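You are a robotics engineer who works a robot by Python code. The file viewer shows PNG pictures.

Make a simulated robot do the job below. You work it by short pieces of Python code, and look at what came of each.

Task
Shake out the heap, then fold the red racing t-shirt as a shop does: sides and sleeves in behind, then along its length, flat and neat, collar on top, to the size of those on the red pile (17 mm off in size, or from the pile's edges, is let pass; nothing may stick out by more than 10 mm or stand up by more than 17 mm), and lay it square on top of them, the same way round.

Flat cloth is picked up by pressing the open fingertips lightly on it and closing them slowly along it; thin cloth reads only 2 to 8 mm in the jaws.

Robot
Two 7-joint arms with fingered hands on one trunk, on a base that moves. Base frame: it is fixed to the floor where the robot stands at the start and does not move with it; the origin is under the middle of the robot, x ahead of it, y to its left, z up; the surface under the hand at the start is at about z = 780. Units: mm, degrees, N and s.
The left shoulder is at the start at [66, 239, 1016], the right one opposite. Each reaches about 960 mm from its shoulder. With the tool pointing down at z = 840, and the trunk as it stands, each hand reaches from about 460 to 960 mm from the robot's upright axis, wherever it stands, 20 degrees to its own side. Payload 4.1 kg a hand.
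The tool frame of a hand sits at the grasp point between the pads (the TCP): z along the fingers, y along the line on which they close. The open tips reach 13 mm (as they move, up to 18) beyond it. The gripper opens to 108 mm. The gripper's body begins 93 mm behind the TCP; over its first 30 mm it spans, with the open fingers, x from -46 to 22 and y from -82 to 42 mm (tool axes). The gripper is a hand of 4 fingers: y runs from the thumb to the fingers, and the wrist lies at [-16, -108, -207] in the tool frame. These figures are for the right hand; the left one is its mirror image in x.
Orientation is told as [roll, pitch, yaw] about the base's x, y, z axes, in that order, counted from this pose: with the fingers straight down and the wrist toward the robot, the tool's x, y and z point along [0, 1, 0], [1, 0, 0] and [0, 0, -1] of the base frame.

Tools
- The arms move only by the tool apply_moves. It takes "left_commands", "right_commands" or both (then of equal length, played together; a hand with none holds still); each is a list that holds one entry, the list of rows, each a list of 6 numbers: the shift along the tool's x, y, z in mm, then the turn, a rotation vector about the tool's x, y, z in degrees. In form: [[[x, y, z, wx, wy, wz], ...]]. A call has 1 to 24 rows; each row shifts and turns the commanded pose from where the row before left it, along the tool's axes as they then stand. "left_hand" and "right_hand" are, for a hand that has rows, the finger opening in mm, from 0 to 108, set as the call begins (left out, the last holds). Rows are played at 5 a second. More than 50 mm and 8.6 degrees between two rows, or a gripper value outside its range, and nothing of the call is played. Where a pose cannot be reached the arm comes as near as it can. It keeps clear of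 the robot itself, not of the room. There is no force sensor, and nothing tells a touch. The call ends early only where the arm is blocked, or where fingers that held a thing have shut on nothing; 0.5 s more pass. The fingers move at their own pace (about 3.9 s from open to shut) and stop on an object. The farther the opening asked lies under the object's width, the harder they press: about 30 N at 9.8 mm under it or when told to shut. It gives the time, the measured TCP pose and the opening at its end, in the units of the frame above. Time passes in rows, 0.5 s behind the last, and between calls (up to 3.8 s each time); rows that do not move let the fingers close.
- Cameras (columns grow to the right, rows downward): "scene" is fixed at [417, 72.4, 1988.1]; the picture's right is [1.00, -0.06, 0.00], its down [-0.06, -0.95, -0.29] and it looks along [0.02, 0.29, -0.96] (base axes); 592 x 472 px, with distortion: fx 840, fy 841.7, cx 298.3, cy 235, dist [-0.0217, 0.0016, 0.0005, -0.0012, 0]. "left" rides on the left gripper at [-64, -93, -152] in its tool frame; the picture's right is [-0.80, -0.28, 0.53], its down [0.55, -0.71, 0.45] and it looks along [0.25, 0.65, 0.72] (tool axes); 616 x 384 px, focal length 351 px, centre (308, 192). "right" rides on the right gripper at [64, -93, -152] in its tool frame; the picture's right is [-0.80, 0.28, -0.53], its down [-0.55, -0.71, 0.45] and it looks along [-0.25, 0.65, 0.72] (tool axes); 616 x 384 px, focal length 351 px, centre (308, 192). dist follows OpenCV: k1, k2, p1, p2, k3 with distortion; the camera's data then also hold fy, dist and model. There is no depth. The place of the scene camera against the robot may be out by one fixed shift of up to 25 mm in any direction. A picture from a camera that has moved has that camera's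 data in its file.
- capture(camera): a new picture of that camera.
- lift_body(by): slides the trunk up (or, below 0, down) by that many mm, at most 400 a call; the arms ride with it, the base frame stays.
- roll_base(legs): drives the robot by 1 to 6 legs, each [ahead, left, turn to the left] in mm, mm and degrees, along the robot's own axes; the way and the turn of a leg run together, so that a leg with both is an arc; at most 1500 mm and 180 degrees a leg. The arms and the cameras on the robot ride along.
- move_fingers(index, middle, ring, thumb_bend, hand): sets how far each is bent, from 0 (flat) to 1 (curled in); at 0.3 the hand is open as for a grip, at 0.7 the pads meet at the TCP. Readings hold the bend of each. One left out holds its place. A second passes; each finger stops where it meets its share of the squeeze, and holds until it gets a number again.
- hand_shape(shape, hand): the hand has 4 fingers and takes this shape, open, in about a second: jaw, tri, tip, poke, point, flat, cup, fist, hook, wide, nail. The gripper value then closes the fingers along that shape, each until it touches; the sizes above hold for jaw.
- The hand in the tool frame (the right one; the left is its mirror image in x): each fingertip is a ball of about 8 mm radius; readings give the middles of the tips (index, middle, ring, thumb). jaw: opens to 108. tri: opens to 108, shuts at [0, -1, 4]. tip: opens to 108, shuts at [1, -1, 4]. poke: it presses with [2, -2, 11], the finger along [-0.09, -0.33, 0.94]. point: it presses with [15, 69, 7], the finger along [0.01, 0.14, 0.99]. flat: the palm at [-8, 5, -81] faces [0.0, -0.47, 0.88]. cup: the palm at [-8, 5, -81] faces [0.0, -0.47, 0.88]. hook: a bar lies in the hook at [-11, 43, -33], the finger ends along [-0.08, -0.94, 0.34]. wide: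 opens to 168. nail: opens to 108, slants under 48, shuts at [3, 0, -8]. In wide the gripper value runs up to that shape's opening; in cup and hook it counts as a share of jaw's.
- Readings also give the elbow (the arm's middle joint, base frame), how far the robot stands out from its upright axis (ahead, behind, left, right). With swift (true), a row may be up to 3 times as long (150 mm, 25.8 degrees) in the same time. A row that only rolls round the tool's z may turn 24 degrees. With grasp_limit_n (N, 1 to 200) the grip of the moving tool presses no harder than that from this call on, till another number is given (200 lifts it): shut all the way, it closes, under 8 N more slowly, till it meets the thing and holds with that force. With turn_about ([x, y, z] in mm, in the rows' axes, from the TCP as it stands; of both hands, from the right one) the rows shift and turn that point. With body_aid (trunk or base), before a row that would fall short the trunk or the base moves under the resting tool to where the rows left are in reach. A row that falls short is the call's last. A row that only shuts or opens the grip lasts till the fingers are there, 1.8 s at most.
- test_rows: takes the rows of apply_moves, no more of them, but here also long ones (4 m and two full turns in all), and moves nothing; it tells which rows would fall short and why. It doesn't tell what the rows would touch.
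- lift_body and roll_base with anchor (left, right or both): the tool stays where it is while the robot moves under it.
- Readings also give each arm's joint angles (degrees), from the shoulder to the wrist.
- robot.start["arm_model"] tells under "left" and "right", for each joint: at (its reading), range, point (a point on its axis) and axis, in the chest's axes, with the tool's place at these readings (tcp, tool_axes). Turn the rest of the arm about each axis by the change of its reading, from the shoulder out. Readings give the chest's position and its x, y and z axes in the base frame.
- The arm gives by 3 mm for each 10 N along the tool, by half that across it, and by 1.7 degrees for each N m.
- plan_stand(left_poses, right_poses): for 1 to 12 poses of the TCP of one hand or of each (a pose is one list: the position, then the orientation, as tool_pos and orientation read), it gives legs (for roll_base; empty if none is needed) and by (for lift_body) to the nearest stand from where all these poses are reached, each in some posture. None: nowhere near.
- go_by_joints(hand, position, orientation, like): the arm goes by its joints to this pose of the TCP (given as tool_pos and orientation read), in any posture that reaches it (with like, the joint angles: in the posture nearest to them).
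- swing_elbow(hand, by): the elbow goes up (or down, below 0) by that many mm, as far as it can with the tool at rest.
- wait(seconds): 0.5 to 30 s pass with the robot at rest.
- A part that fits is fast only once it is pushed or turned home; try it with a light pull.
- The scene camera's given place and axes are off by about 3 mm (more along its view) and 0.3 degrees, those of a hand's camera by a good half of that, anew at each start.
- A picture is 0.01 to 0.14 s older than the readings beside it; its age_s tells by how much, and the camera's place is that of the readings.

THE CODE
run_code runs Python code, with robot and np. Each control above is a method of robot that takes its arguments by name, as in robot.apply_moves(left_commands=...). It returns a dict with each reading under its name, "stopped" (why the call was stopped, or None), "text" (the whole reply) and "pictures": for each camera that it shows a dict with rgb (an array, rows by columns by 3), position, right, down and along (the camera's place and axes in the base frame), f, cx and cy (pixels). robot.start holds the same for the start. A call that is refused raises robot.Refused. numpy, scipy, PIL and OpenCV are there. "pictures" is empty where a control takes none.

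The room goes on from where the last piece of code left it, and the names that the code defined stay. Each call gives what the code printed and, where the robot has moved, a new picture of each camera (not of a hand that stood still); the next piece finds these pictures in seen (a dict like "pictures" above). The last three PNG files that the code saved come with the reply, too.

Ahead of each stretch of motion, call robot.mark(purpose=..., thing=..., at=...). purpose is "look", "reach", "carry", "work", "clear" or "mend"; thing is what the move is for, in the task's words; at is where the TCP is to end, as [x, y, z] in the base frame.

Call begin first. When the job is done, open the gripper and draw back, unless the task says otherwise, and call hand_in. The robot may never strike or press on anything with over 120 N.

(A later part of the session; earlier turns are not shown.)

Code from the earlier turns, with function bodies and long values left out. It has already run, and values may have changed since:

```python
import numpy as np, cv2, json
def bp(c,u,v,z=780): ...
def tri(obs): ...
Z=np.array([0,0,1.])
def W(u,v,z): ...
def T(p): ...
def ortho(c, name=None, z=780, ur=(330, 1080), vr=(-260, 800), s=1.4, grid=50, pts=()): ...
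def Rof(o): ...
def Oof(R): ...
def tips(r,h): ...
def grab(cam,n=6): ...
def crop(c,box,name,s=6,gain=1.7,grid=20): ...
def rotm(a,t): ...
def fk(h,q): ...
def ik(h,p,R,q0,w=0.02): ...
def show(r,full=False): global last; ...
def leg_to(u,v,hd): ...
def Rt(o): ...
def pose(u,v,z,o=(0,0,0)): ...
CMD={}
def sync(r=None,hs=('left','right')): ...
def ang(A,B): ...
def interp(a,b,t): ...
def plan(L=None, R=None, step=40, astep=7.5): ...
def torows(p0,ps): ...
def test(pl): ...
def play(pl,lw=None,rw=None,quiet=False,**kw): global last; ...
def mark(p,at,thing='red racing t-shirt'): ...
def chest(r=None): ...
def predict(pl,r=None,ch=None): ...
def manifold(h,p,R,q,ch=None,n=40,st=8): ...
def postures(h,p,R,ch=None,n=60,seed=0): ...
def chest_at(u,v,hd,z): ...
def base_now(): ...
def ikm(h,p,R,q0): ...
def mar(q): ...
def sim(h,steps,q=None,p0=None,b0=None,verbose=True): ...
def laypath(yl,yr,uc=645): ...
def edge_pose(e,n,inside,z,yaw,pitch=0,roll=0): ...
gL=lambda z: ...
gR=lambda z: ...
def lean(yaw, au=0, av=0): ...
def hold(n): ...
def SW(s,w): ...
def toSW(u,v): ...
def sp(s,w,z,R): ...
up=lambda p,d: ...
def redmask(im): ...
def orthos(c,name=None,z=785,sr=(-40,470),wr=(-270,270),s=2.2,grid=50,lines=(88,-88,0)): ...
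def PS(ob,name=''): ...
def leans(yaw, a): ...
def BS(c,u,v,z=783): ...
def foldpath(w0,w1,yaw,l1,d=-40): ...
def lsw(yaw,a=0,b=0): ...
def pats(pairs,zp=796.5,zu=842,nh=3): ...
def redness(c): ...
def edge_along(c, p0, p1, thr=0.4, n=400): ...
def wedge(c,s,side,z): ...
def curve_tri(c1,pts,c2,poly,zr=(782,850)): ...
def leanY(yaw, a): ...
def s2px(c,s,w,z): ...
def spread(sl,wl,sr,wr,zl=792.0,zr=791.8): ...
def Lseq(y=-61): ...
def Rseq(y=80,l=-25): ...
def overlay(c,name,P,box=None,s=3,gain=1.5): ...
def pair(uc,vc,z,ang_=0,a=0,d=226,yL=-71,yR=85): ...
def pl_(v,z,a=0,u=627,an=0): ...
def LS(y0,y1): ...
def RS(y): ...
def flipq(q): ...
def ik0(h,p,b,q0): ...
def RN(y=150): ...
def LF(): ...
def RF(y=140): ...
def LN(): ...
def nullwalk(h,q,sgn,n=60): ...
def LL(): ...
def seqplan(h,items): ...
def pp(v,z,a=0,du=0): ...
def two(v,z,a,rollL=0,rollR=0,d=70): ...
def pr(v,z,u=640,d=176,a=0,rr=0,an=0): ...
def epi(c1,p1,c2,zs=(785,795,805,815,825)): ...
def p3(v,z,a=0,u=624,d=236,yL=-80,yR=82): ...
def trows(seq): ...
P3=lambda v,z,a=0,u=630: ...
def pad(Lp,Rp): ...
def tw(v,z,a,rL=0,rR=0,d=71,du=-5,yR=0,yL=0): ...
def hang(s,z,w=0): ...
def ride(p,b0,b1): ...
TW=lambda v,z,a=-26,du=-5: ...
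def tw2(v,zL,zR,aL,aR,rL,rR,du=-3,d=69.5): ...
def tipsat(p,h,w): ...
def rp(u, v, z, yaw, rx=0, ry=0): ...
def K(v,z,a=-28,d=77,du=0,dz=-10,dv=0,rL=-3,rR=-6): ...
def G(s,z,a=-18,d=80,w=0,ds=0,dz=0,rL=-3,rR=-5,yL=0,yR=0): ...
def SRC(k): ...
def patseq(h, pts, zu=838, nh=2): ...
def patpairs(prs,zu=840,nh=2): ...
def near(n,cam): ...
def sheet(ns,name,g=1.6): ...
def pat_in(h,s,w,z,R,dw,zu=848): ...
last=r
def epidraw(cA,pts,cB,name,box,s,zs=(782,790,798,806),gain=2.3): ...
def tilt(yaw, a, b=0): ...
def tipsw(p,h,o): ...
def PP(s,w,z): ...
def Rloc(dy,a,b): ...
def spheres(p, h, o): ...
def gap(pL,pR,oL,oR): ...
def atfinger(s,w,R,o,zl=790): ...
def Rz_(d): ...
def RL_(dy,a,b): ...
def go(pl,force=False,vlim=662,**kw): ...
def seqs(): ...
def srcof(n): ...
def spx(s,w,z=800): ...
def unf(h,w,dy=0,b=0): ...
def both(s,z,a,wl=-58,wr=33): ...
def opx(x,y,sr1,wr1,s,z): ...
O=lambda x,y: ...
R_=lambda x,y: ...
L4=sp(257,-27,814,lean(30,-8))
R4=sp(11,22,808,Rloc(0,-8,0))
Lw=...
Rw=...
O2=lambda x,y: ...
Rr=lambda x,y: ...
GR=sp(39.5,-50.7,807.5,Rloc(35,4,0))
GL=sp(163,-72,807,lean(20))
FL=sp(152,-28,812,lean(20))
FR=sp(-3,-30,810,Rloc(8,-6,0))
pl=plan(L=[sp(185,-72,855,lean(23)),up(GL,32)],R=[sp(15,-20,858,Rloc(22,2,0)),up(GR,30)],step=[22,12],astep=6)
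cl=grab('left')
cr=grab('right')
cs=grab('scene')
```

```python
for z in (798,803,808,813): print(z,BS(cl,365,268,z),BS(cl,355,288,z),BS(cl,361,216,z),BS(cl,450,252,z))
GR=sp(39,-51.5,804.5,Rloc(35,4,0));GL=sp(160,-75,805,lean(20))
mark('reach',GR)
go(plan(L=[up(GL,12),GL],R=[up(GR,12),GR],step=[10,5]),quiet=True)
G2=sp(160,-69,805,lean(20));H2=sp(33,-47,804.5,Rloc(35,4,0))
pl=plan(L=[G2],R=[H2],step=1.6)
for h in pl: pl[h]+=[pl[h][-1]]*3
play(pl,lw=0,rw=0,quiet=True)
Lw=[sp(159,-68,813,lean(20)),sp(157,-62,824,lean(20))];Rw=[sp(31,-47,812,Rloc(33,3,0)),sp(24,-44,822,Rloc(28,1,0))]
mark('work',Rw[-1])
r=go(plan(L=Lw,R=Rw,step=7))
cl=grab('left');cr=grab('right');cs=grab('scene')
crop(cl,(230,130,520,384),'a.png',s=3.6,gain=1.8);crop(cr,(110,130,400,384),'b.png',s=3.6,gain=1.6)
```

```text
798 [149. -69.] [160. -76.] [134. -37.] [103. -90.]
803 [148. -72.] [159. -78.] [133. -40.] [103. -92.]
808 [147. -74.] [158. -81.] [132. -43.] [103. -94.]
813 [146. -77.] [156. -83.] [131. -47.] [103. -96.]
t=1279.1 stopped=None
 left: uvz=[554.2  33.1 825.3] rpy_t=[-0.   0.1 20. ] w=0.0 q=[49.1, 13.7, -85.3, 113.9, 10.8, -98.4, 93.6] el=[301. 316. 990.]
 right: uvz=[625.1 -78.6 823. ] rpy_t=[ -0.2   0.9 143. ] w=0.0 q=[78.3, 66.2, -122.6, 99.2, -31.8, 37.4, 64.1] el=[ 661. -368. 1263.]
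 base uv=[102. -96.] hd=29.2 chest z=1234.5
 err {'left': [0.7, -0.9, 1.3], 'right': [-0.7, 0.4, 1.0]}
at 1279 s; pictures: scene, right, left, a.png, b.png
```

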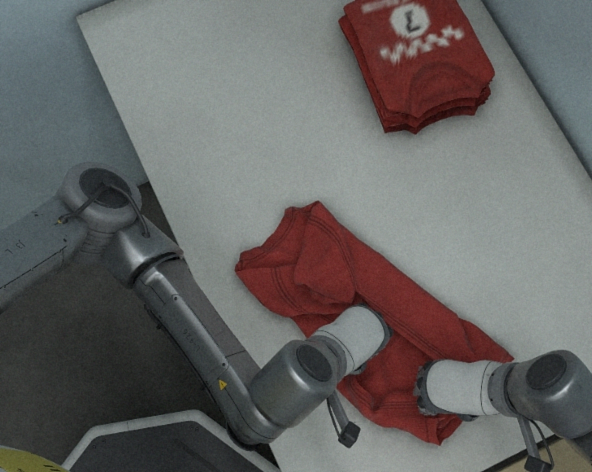

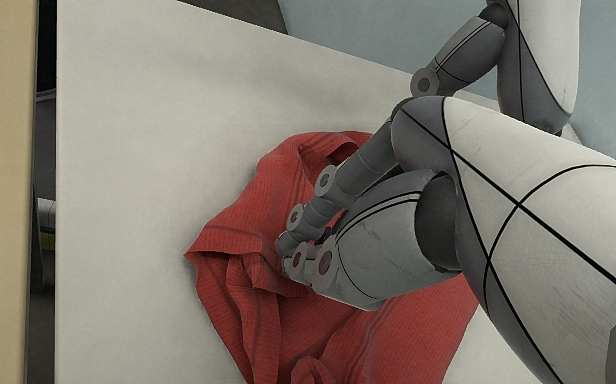

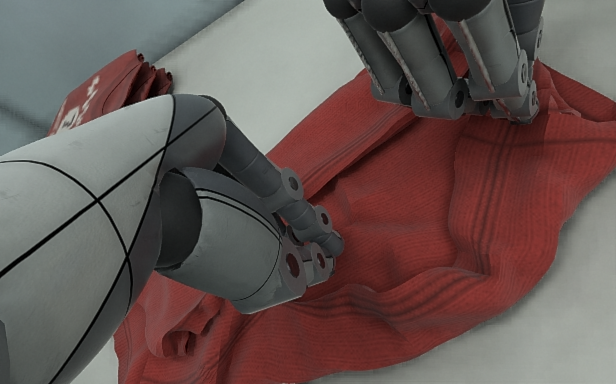

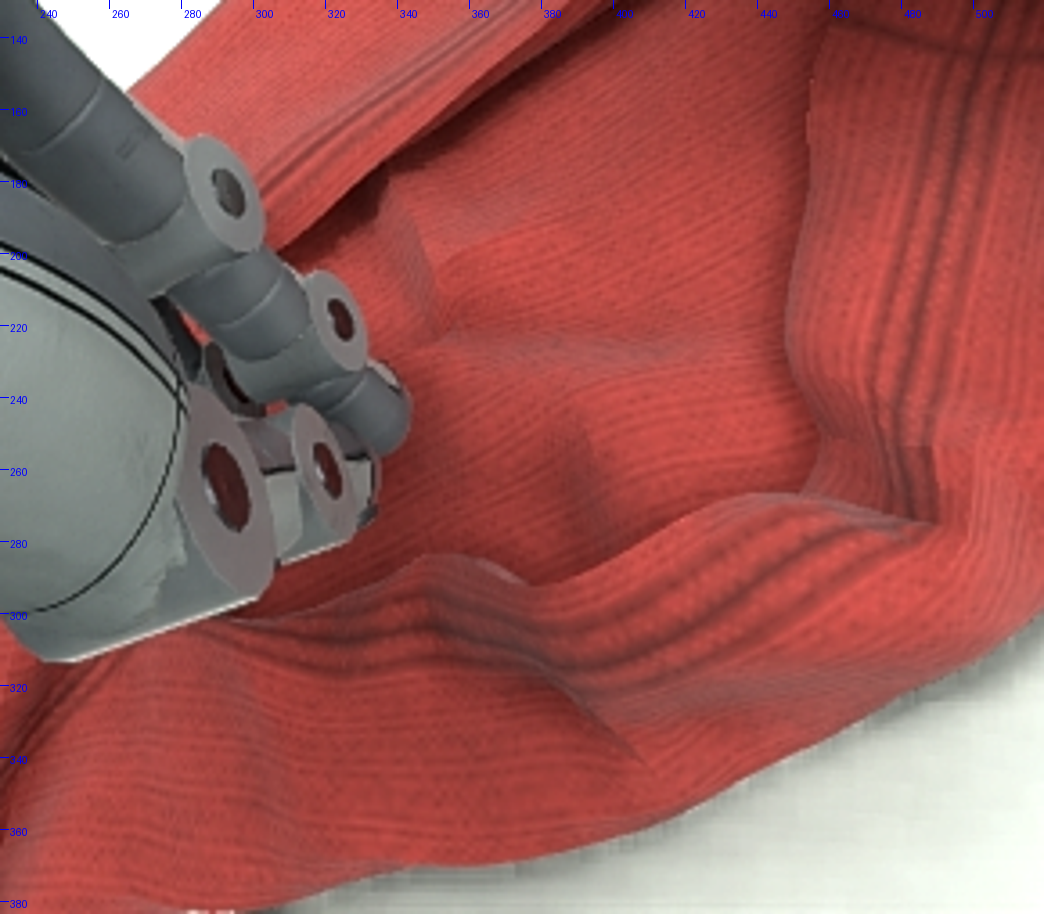

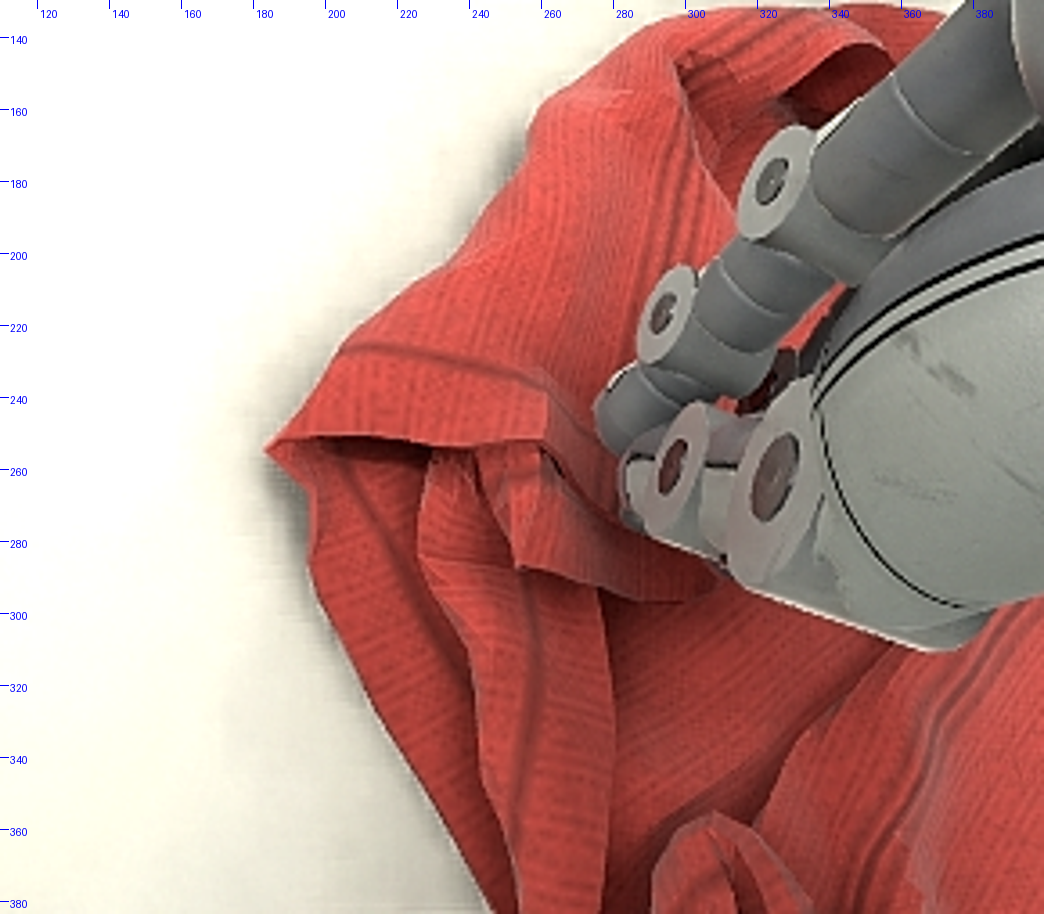

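```python
GR=sp(42,-54,798.3,Rloc(35,3,0))
print(tipsw(GR,'right',34),gap(CMD['left'],GR,0,34))
mark('mend',GR)
go({'right':seqplan('right',[(sp(36,-50,824,Rloc(33,2,0)),4),(up(GR,18),5),(up(GR,8),6),(GR,4)])},rw=34,quiet=True)
H2=sp(32,-47,798.3,Rloc(35,3,0))
play({'right':seqplan('right',[(H2,1.9),(None,3)])},rw=0,quiet=True)
mark('work',sp(24,-44,818,Rloc(28,1,0)))
r=go(plan(R=[sp(31,-47,807,Rloc(33,3,0)),sp(24,-44,818,Rloc(28,1,0))],step=7))
cl0,cr0,cs0=cl,cr,cs
cl=grab('left');cr=grab('right');cs=grab('scene')
crop(cl,(330,30,616,330),'a.png',s=3.2,gain=1.8);crop(cr,(110,130,400,384),'b.png',s=3.4,gain=1.6)
```

```text
[[57.0, -75.0, 793.0], [68.0, -60.0, 793.0], [79.0, -45.0, 797.0], [22.0, -38.0, 796.9]] (29, 1, 17)
t=1286.3 stopped=None
 left: uvz=[554.   33.2 825.1] rpy_t=[-0.   0.1 20. ] w=0.0 q=[49.1, 13.7, -85.3, 113.9, 10.8, -98.4, 93.7] el=[301. 316. 990.]
 right: uvz=[625.  -78.7 819. ] rpy_t=[ -0.2   1.  143.1] w=0.0 q=[77.6, 66.0, -122.1, 98.9, -32.4, 37.3, 64.3] el=[ 661. -368. 1260.]
 base uv=[102. -96.] hd=29.2 chest z=1234.5
 err {'right': [-0.7, 0.4, 1.0]}
at 1288 s; pictures: scene, right, a.png, b.png
```

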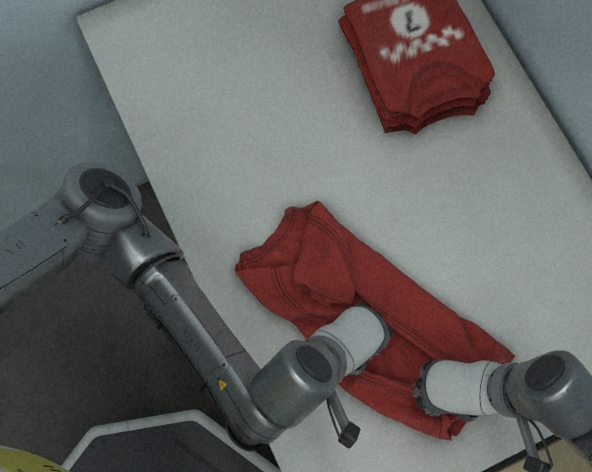

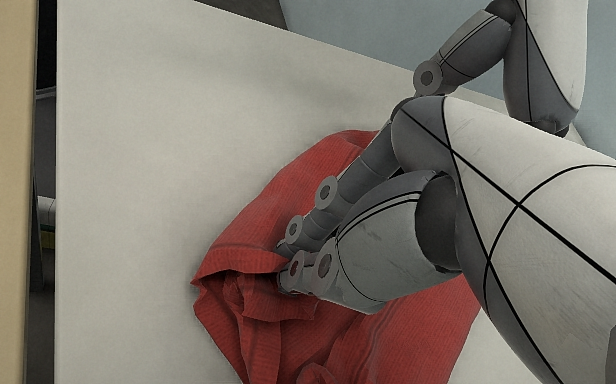

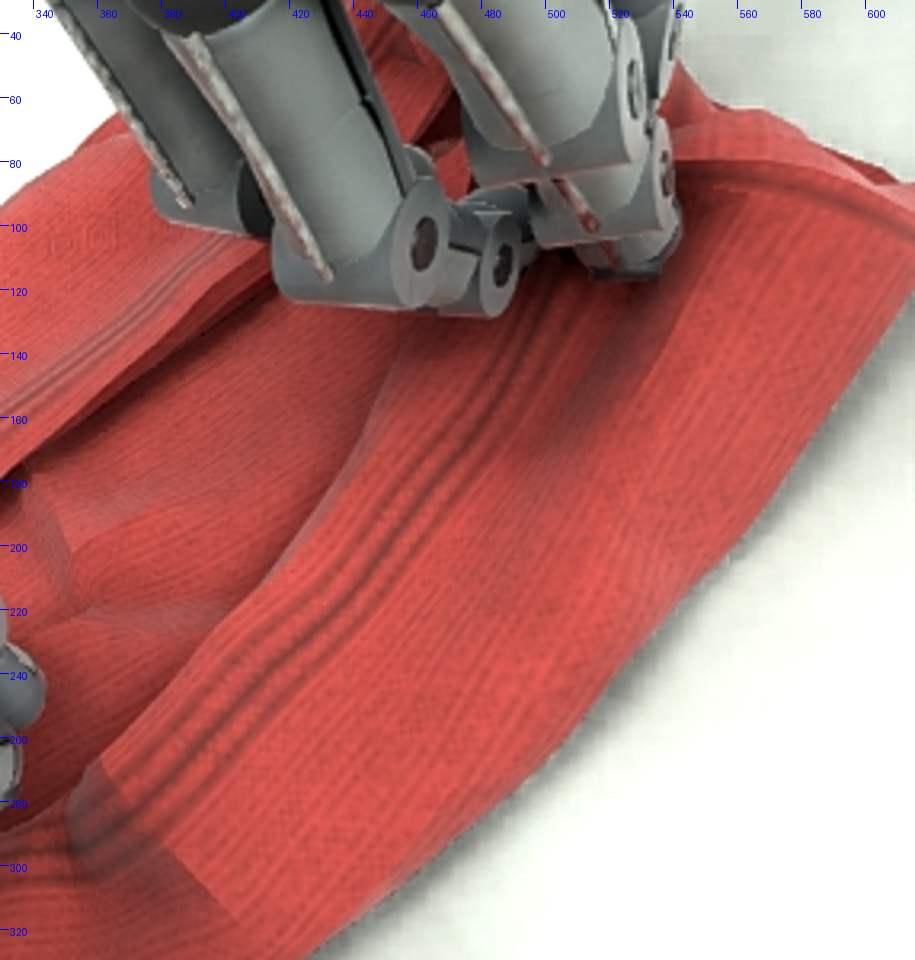

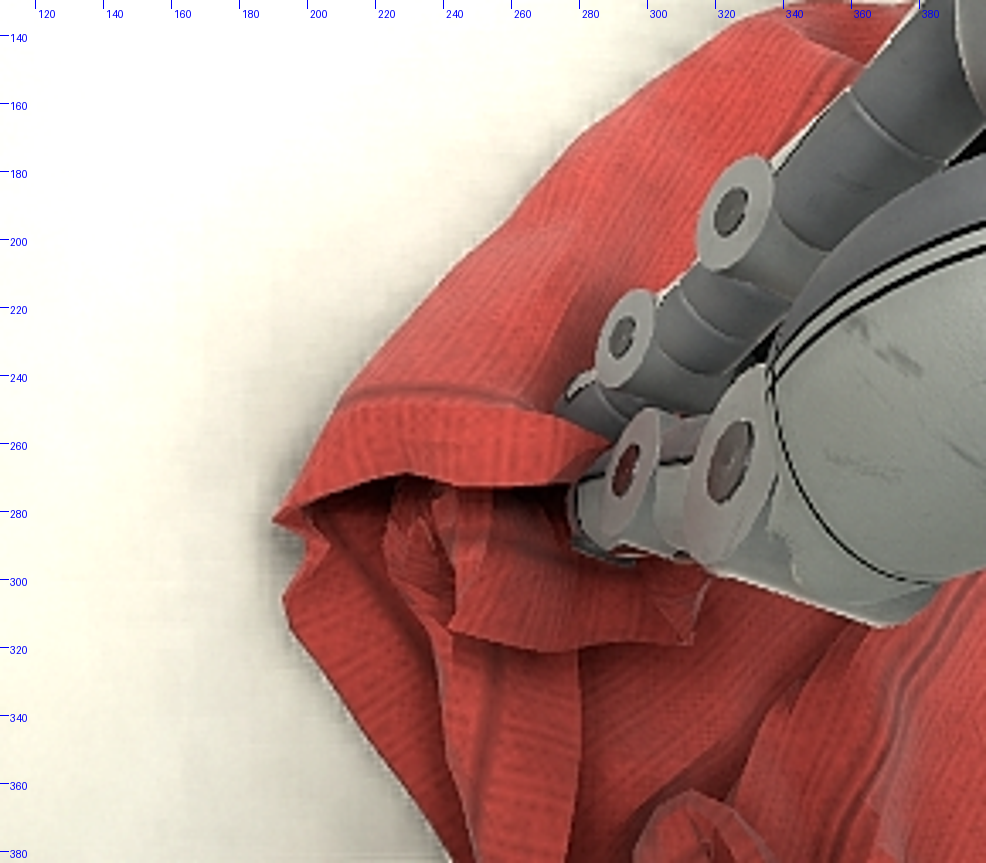

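```python
Rw=[sp(13,-38,819,Rloc(18,-2,0)),sp(3,-34,813,Rloc(10,-5,0))]
mark('work',Rw[-1])
r=go(plan(R=Rw,step=6))
cl0,cr0,cs0=cl,cr,cs
cl=grab('left');cr=grab('right');cs=grab('scene')
crop(cl,(230,60,616,384),'b.png',s=2.8,gain=1.8)
print(orthos(cs,'a.png',z=792,sr=(-30,420),wr=(-150,120),s=2.7,grid=25,lines=(80,-86)))
```

```text
t=1289.8 stopped=None
 left: uvz=[554.   33.6 824.9] rpy_t=[ 0.   0.2 20. ] w=0.0 q=[49.0, 13.8, -85.3, 113.9, 10.8, -98.4, 93.7] el=[301. 316. 990.]
 right: uvz=[643.2 -92.8 814.1] rpy_t=[ -0.3  -5.1 125.2] w=0.0 q=[68.0, 72.7, -115.1, 99.8, -22.0, 32.0, 62.6] el=[ 640. -423. 1238.]
 base uv=[102. -96.] hd=29.2 chest z=1234.5
 err {'right': [-0.5, 1.1, 1.1]}
{10: (-80, 84), 40: (-82, 85), 70: (-82, 81), 100: (-81, 79), 130: (-84, 78), 160: (5, 78), 190: (6, 78), 220: (-54, 79), 250: (-81, 77), 280: (-89, 77), 310: (-90, 79), 340: (-86, 84), 370: (-79, 53)}
at 1291 s; pictures: scene, right, b.png, a.png
```

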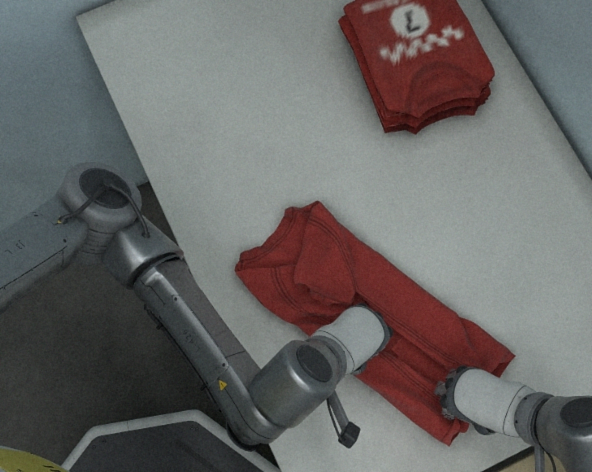

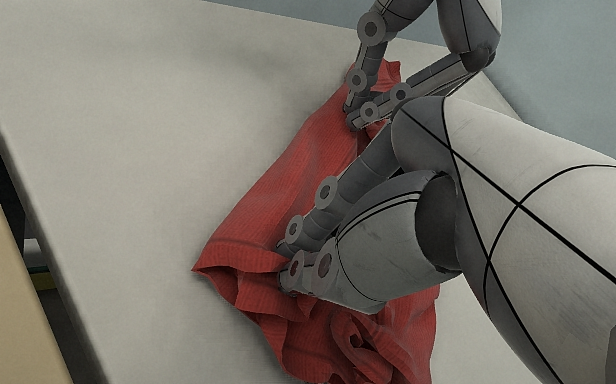

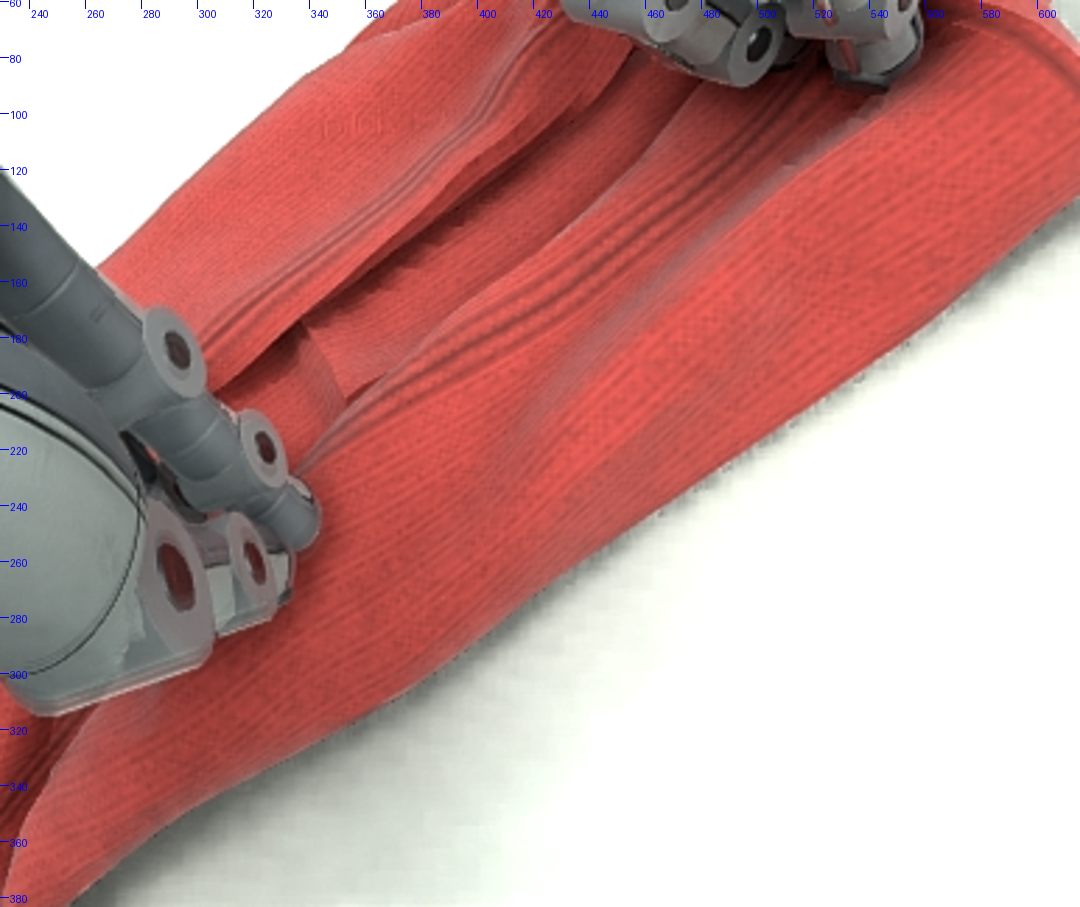

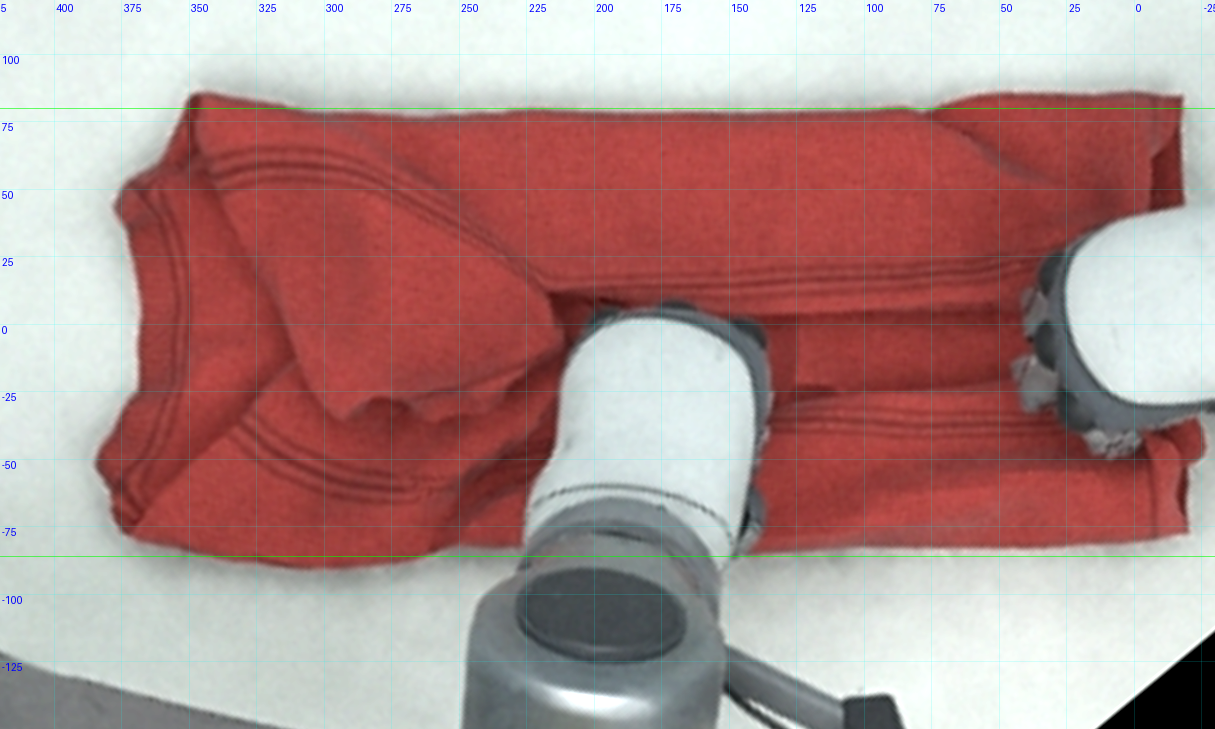

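```python
print([BS(cl,*p,788).tolist() for p in [(262,378),(300,352),(380,295),(440,253),(520,199)]])
R4=sp(2,-34,808,Rloc(9,-7,0))
mark('clear',sp(-25,30,870,Rloc(0,0,0)))
Rw=[R4]*4+[sp(-2,-34,807,Rloc(8,-4,0)),sp(-8,-34,807,Rloc(7,-1,0)),sp(-15,-34,807,Rloc(6,3,0)),sp(-22,-34,809,Rloc(5,5,0)),sp(-28,-32,820,Rloc(4,4,0)),sp(-32,-24,840,Rloc(3,2,0)),sp(-34,-6,858,Rloc(2,0,0)),sp(-36,20,868,Rloc(1,-2,2)),sp(-38,46,872,Rloc(0,-3,3)),sp(-40,70,872,Rloc(0,-4,4))]
AL=sp(70,-150,872,RL_(12,2,-10))
Lw=plan(L=[sp(150,-72,850,lean(12,-3)),AL],step=[12,14],astep=5.6)['left']
pl=pad(Lw,Rw);predict(pl);print(len(Lw),min(gap(a,b,28,28)[0] for a,b in zip(pl['left'],pl['right'])))
r=go(pl,lw=28,rw=28)
cl0,cr0,cs0=cl,cr,cs
cl=grab('left');cr=grab('right');cs=grab('scene')
print(orthos(cs,'a.png',z=792,sr=(-40,410),wr=(-130,120),s=2.7,grid=25,lines=(80,-84)))
crop(cr,(60,0,420,340),'b.png',s=3,gain=1.6)
```

```text
[[231.0, -81.0], [201.0, -81.0], [142.0, -80.0], [101.0, -80.0], [53.0, -80.0]]
left q [ 69.  16. -98. 123.  20. -62.  54.] elbow [ 374.  331. 1100.] vmax 340.0 zmin 994.0 err 0.0
right q [  77.   70. -118.   83.  -14.   46.   71.] elbow [ 657. -395. 1265.] vmax -395.0 zmin 1225.0 err 0.0
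15 48
t=1294.5 stopped=None
 left: uvz=[510.4 -83.4 872.9] rpy_t=[ 10.1  -2.4 -50.5] w=28.4 q=[69.1, 15.4, -98.0, 123.0, 20.2, -63.2, 54.7] el=[ 374.  330. 1102.]
 right: uvz=[754.8 -88.4 873.7] rpy_t=[  3.9  -4.2 114.7] w=29.2 q=[76.3, 70.9, -116.9, 83.8, -14.5, 45.6, 71.0] el=[ 651. -397. 1268.]
 base uv=[102. -96.] hd=29.2 chest z=1234.9
 err {'left': [0.2, -1.4, 0.9], 'right': [-1.4, 0.7, 1.7]}
{10: (-90, 84), 40: (-92, 85), 70: (-93, 81), 100: (-93, 79), 130: (-93, 78), 160: (-91, 78), 190: (-91, 77), 220: (-87, 79), 250: (-84, 77), 280: (-89, 77), 310: (-90, 79), 340: (-86, 84), 370: (-79, 53)}
at 1294 s; pictures: scene, right, left, a.png, b.png
```

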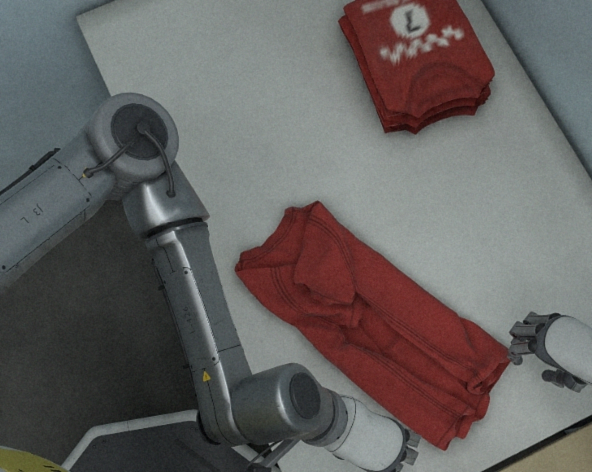

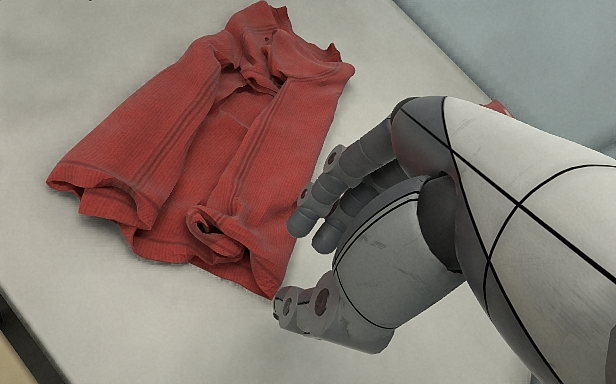

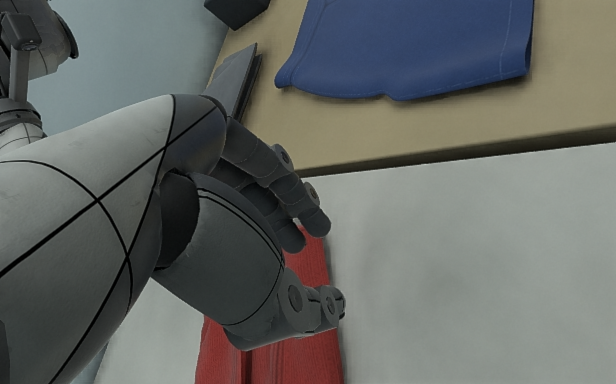

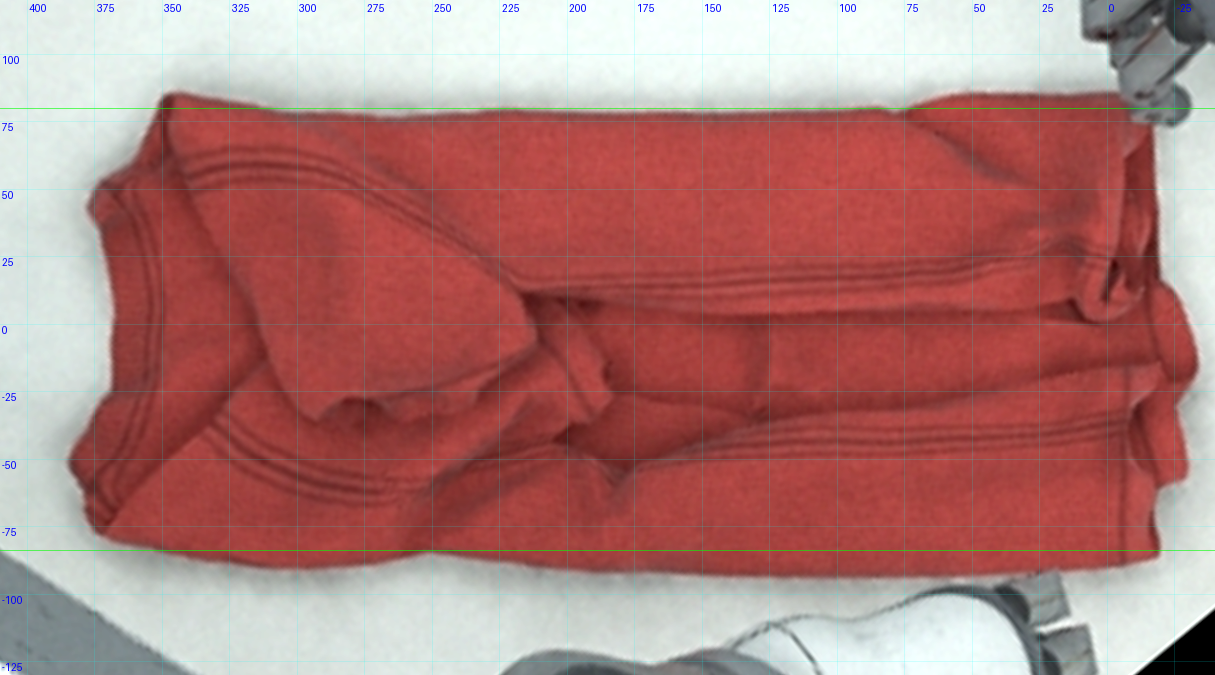

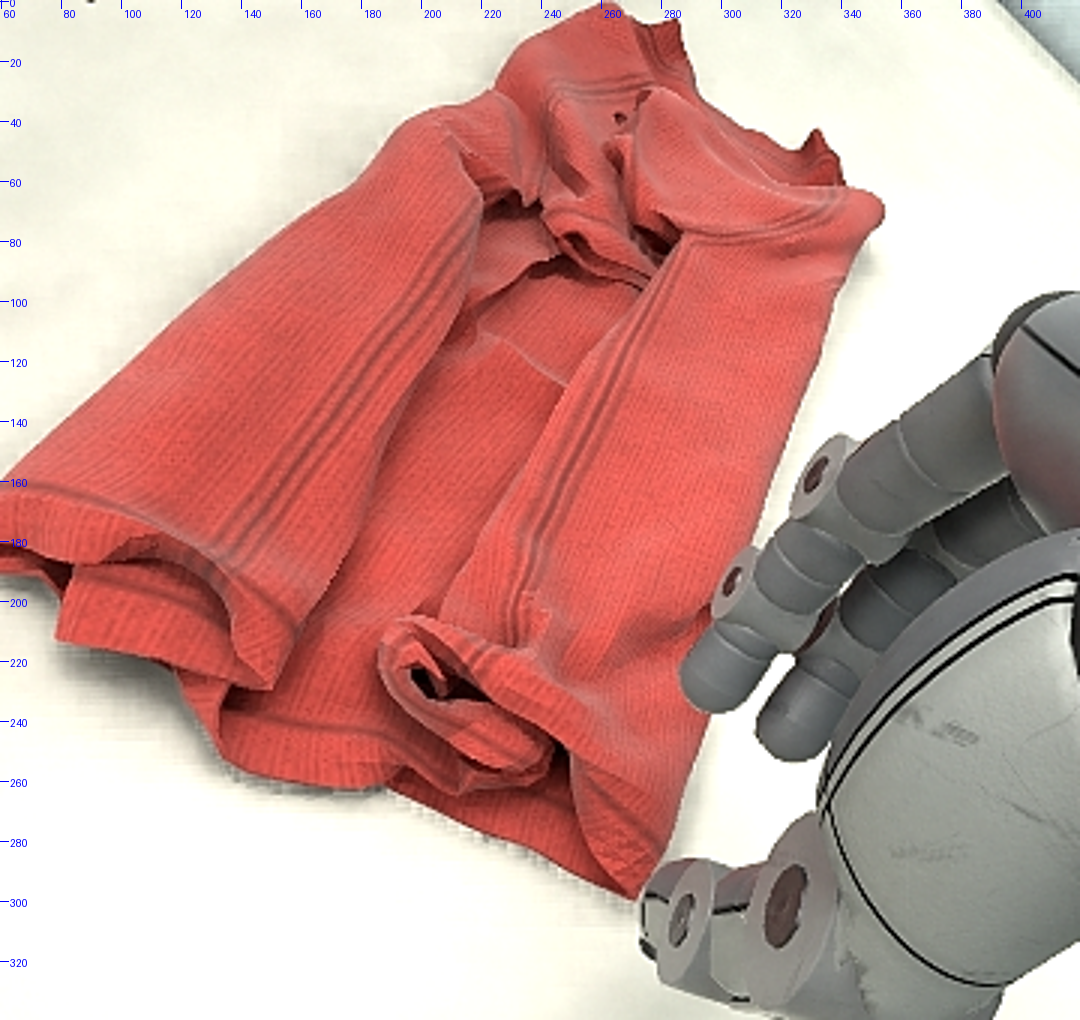

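```python
O3=lambda x,y:opx(x,y,410,120,2.7,792)
Rr=lambda x,y:(60+x/3-.5,y/3-.5)
PS([(cs,*O3(615,483)),(cr,*Rr(445,135))],'hump')
PS([(cs,*O3(556,441)),(cr,*Rr(528,205))],'underarm end')
GL=sp(168,-57,799.5,lean(22))
mark('reach',GL)
pl=plan(L=[sp(140,-85,862,lean(-2,-4)),up(GL,36)],step=[20,14],astep=6);predict(pl)
r=go(pl,lw=30)
cl0=cl;cl=grab('left')
overlay(cl,'a.png',tips(last,'left')-Z*36,box=(230,130,520,384),s=3.8,gain=1.8)
print(np.round([[*toSW(*T(x)[:2]),x[2]] for x in tips(r,'left')],1).tolist())
```

```text
hump [178.5 -68.1] [538.8  50.9 813.7] [[-1.2, 4.1], [6.3, 1.6]]
underarm end [203.9 -44. ] [550.   84.1 789.7] [[-0.3, 0.7], [1.0, 0.3]]
left q [  49.   15.  -84.  116.   12. -100.   95.] elbow [302. 324. 996.] vmax 350.0 zmin 996.0 err 0.0
t=1297.7 stopped=None
 left: uvz=[554.2  45.2 836.1] rpy_t=[ 0.1  0.1 22.1] w=29.9 q=[50.0, 14.9, -84.5, 115.6, 12.1, -100.4, 95.1] el=[303. 324. 997.]
 right: uvz=[755.6 -88.1 873.1] rpy_t=[  3.9  -4.1 114.6] w=29.2 q=[76.3, 70.8, -116.9, 83.6, -14.5, 45.6, 70.9] el=[ 651. -397. 1267.]
 base uv=[102. -96.] hd=29.2 chest z=1234.8
 err {'left': [0.9, -0.9, 0.6]}
[[157.4, -35.2, 831.6], [175.7, -32.9, 832.5], [193.7, -31.9, 835.4], [169.0, -80.6, 833.4]]
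at 1298 s; pictures: scene, left, a.png
```

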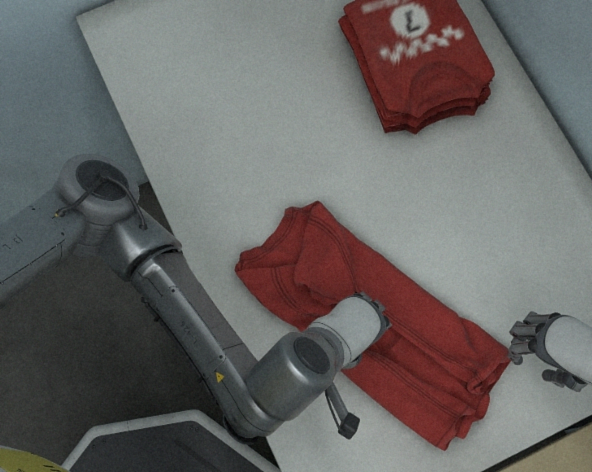

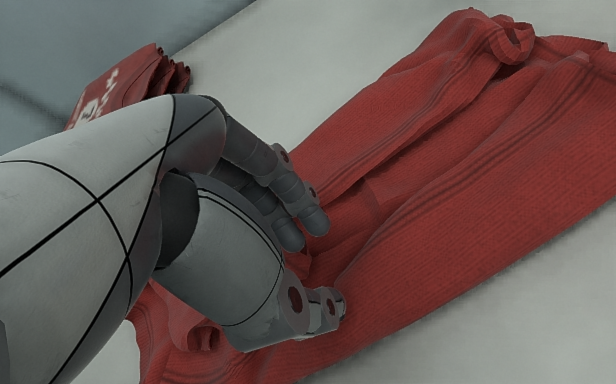

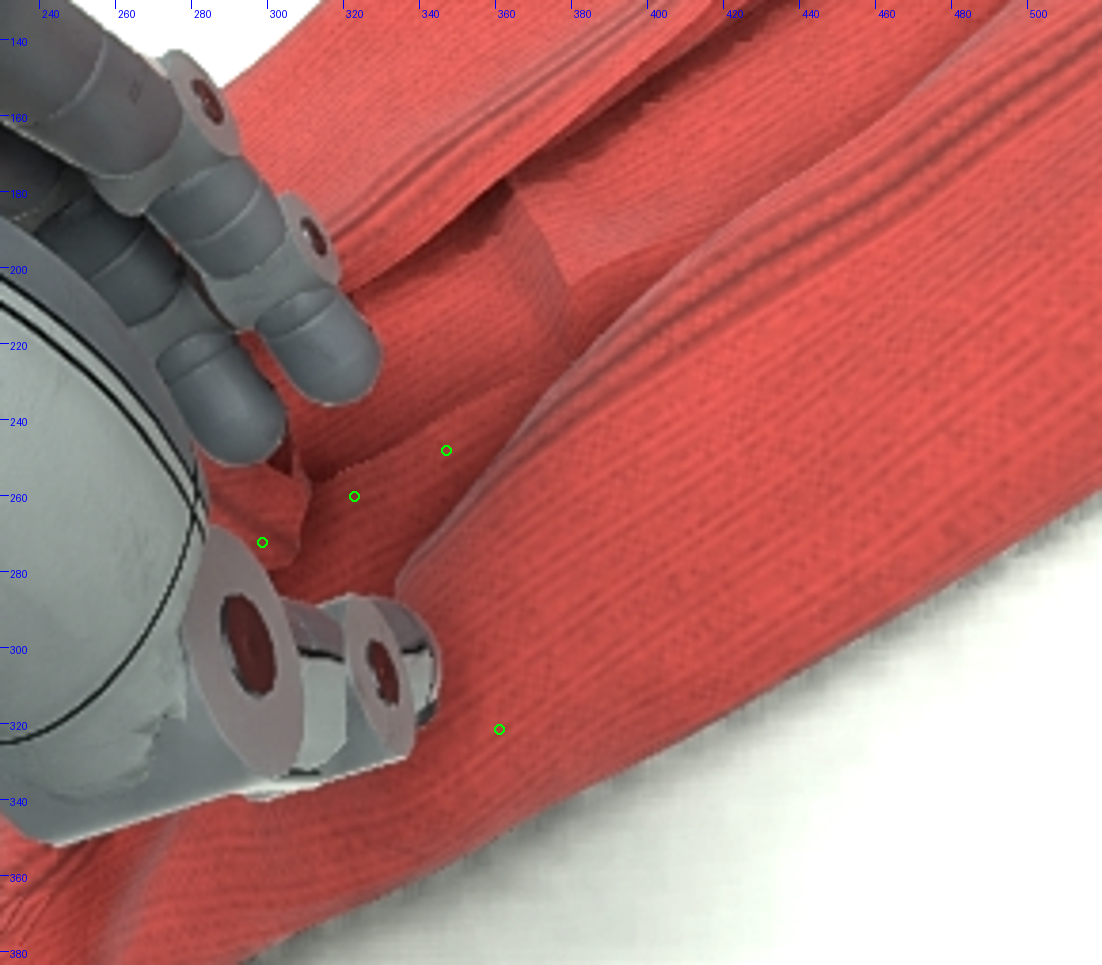

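```python
GL=sp(164,-56,799,lean(20))
mark('reach',GL)
go(plan(L=[up(GL,14),GL],step=[11,5]),quiet=True)
G2=sp(164,-46,799,lean(20))
play({'left':seqplan('left',[(G2,1.7),(None,3)])},lw=0,quiet=True)
mark('work',sp(164,-24,812,lean(20)))
r=go(plan(L=[sp(164,-43,809,lean(20)),sp(164,-33,815,lean(20))],step=6))
cl0=cl;cl=grab('left');cr=grab('right');cs=grab('scene')
crop(cl,(230,60,616,384),'b.png',s=2.8,gain=1.8)
print(orthos(cs,'a.png',z=792,sr=(-40,410),wr=(-130,120),s=2.7,grid=25,lines=(80,-84)))
```

```text
t=1304.0 stopped=None
 left: uvz=[578.3  51.4 815.7] rpy_t=[ 0.2  0.2 20.2] w=0.0 q=[50.5, 15.0, -84.7, 110.0, 12.5, -93.8, 92.7] el=[ 305.  325. 1000.]
 right: uvz=[755.5 -88.1 873.1] rpy_t=[  3.9  -4.1 114.7] w=29.2 q=[76.3, 70.9, -116.9, 83.7, -14.5, 45.6, 70.9] el=[ 651. -397. 1267.]
 base uv=[102. -96.] hd=29.2 chest z=1234.8
 err {'left': [1.5, -1.1, 0.7]}
{10: (-89, 84), 40: (-90, 85), 70: (-90, 81), 100: (-89, 79), 130: (-81, 79), 160: (33, 79), 190: (36, 78), 220: (-10, 79), 250: (-70, 77), 280: (-90, 77), 310: (-90, 79), 340: (-86, 84), 370: (-79, 53)}
at 1304 s; pictures: scene, left, b.png, a.png
```

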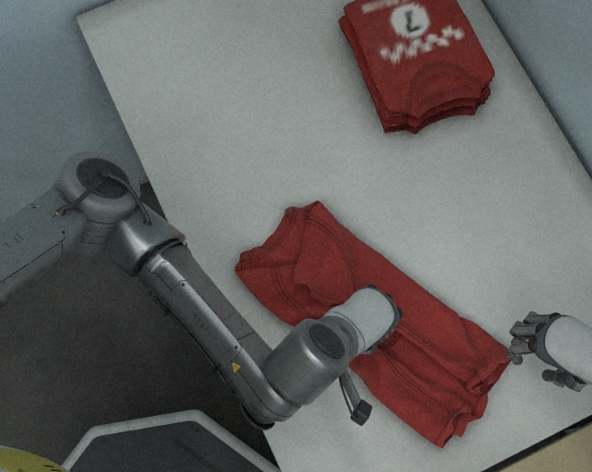

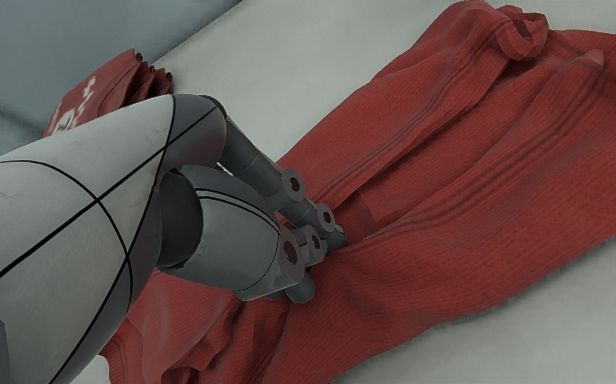

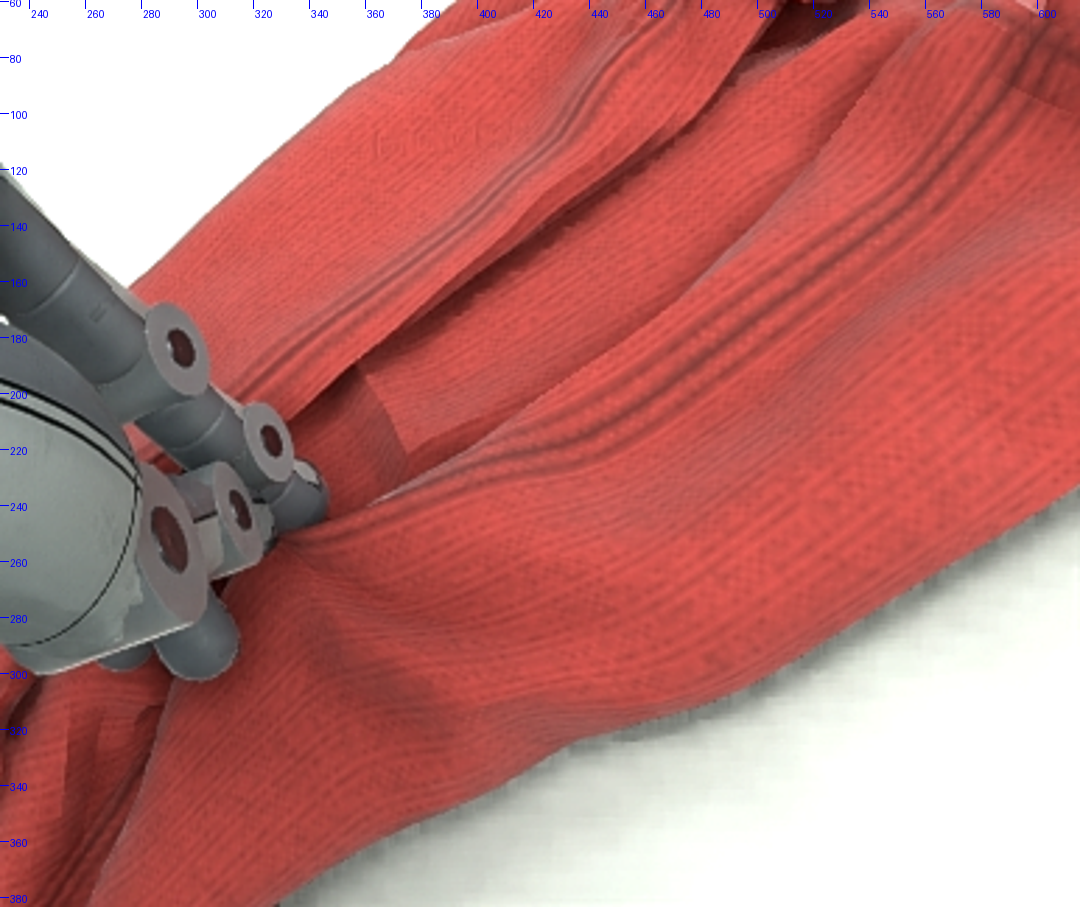

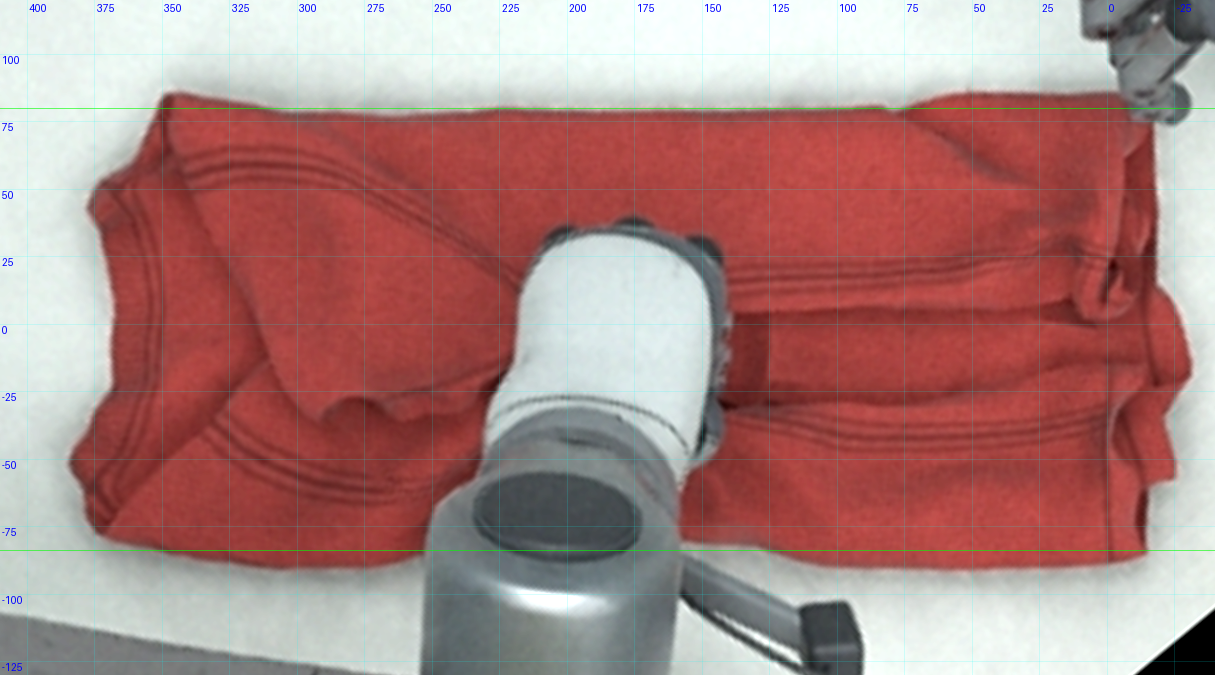

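```python
L3=sp(164,-19,812,lean(20,-2));L4=sp(164,-18,806,lean(20,-2))
mark('work',L4)
go(plan(L=[L3,L4],step=5),quiet=True)
Lw=[L4]*4+[sp(164,-14,805,lean(20,-2)),sp(164,-9,805,lean(20,-3)),sp(164,-4,805,lean(20,-4)),sp(164,-2,812,lean(20,-4)),sp(163,-2,828,lean(19,-3)),sp(158,-6,846,lean(14,-2))]
sv=CMD['left'];CMD['left']=Lw[-1]
Lw+=plan(L=[sp(60,-140,870,RL_(12,2,-10))],step=18,astep=5.6)['left'];CMD['left']=sv
mark('clear',Lw[-1])
pl={'left':Lw};predict(pl);r=go(pl,lw=28)
cl0,cr0,cs0=cl,cr,cs
cl=grab('left');cr=grab('right');cs=grab('scene')
print(orthos(cs,'a.png',z=792,sr=(-40,410),wr=(-130,120),s=2.7,grid=25,lines=(80,-84)))
crop(cr,(30,0,390,320),'b.png',s=3,gain=1.6)
```

```text
left q [ 69.  15. -97. 120.  21. -61.  53.] elbow [ 377.  325. 1100.] vmax 345.0 zmin 998.0 err 0.0
t=1311.2 stopped=None
 left: uvz=[524.3 -88.6 870.7] rpy_t=[ 10.1  -2.1 -50.6] w=27.0 q=[69.4, 14.2, -97.1, 120.3, 21.8, -61.9, 53.3] el=[ 378.  323. 1103.]
 right: uvz=[755.6 -88.3 873.1] rpy_t=[  3.9  -4.1 114.7] w=29.2 q=[76.2, 70.8, -116.9, 83.7, -14.5, 45.5, 70.9] el=[ 651. -397. 1268.]
 base uv=[102. -96.] hd=29.2 chest z=1235.3
 err {'left': [0.7, -1.7, 0.7]}
{10: (-80, 84), 40: (-85, 85), 70: (-92, 82), 100: (-94, 80), 130: (-92, 81), 160: (-88, 81), 190: (-86, 81), 220: (-88, 81), 250: (-89, 79), 280: (-91, 79), 310: (-90, 80), 340: (-86, 85), 370: (-79, 53)}
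at 1311 s; pictures: scene, left, a.png, b.png
```

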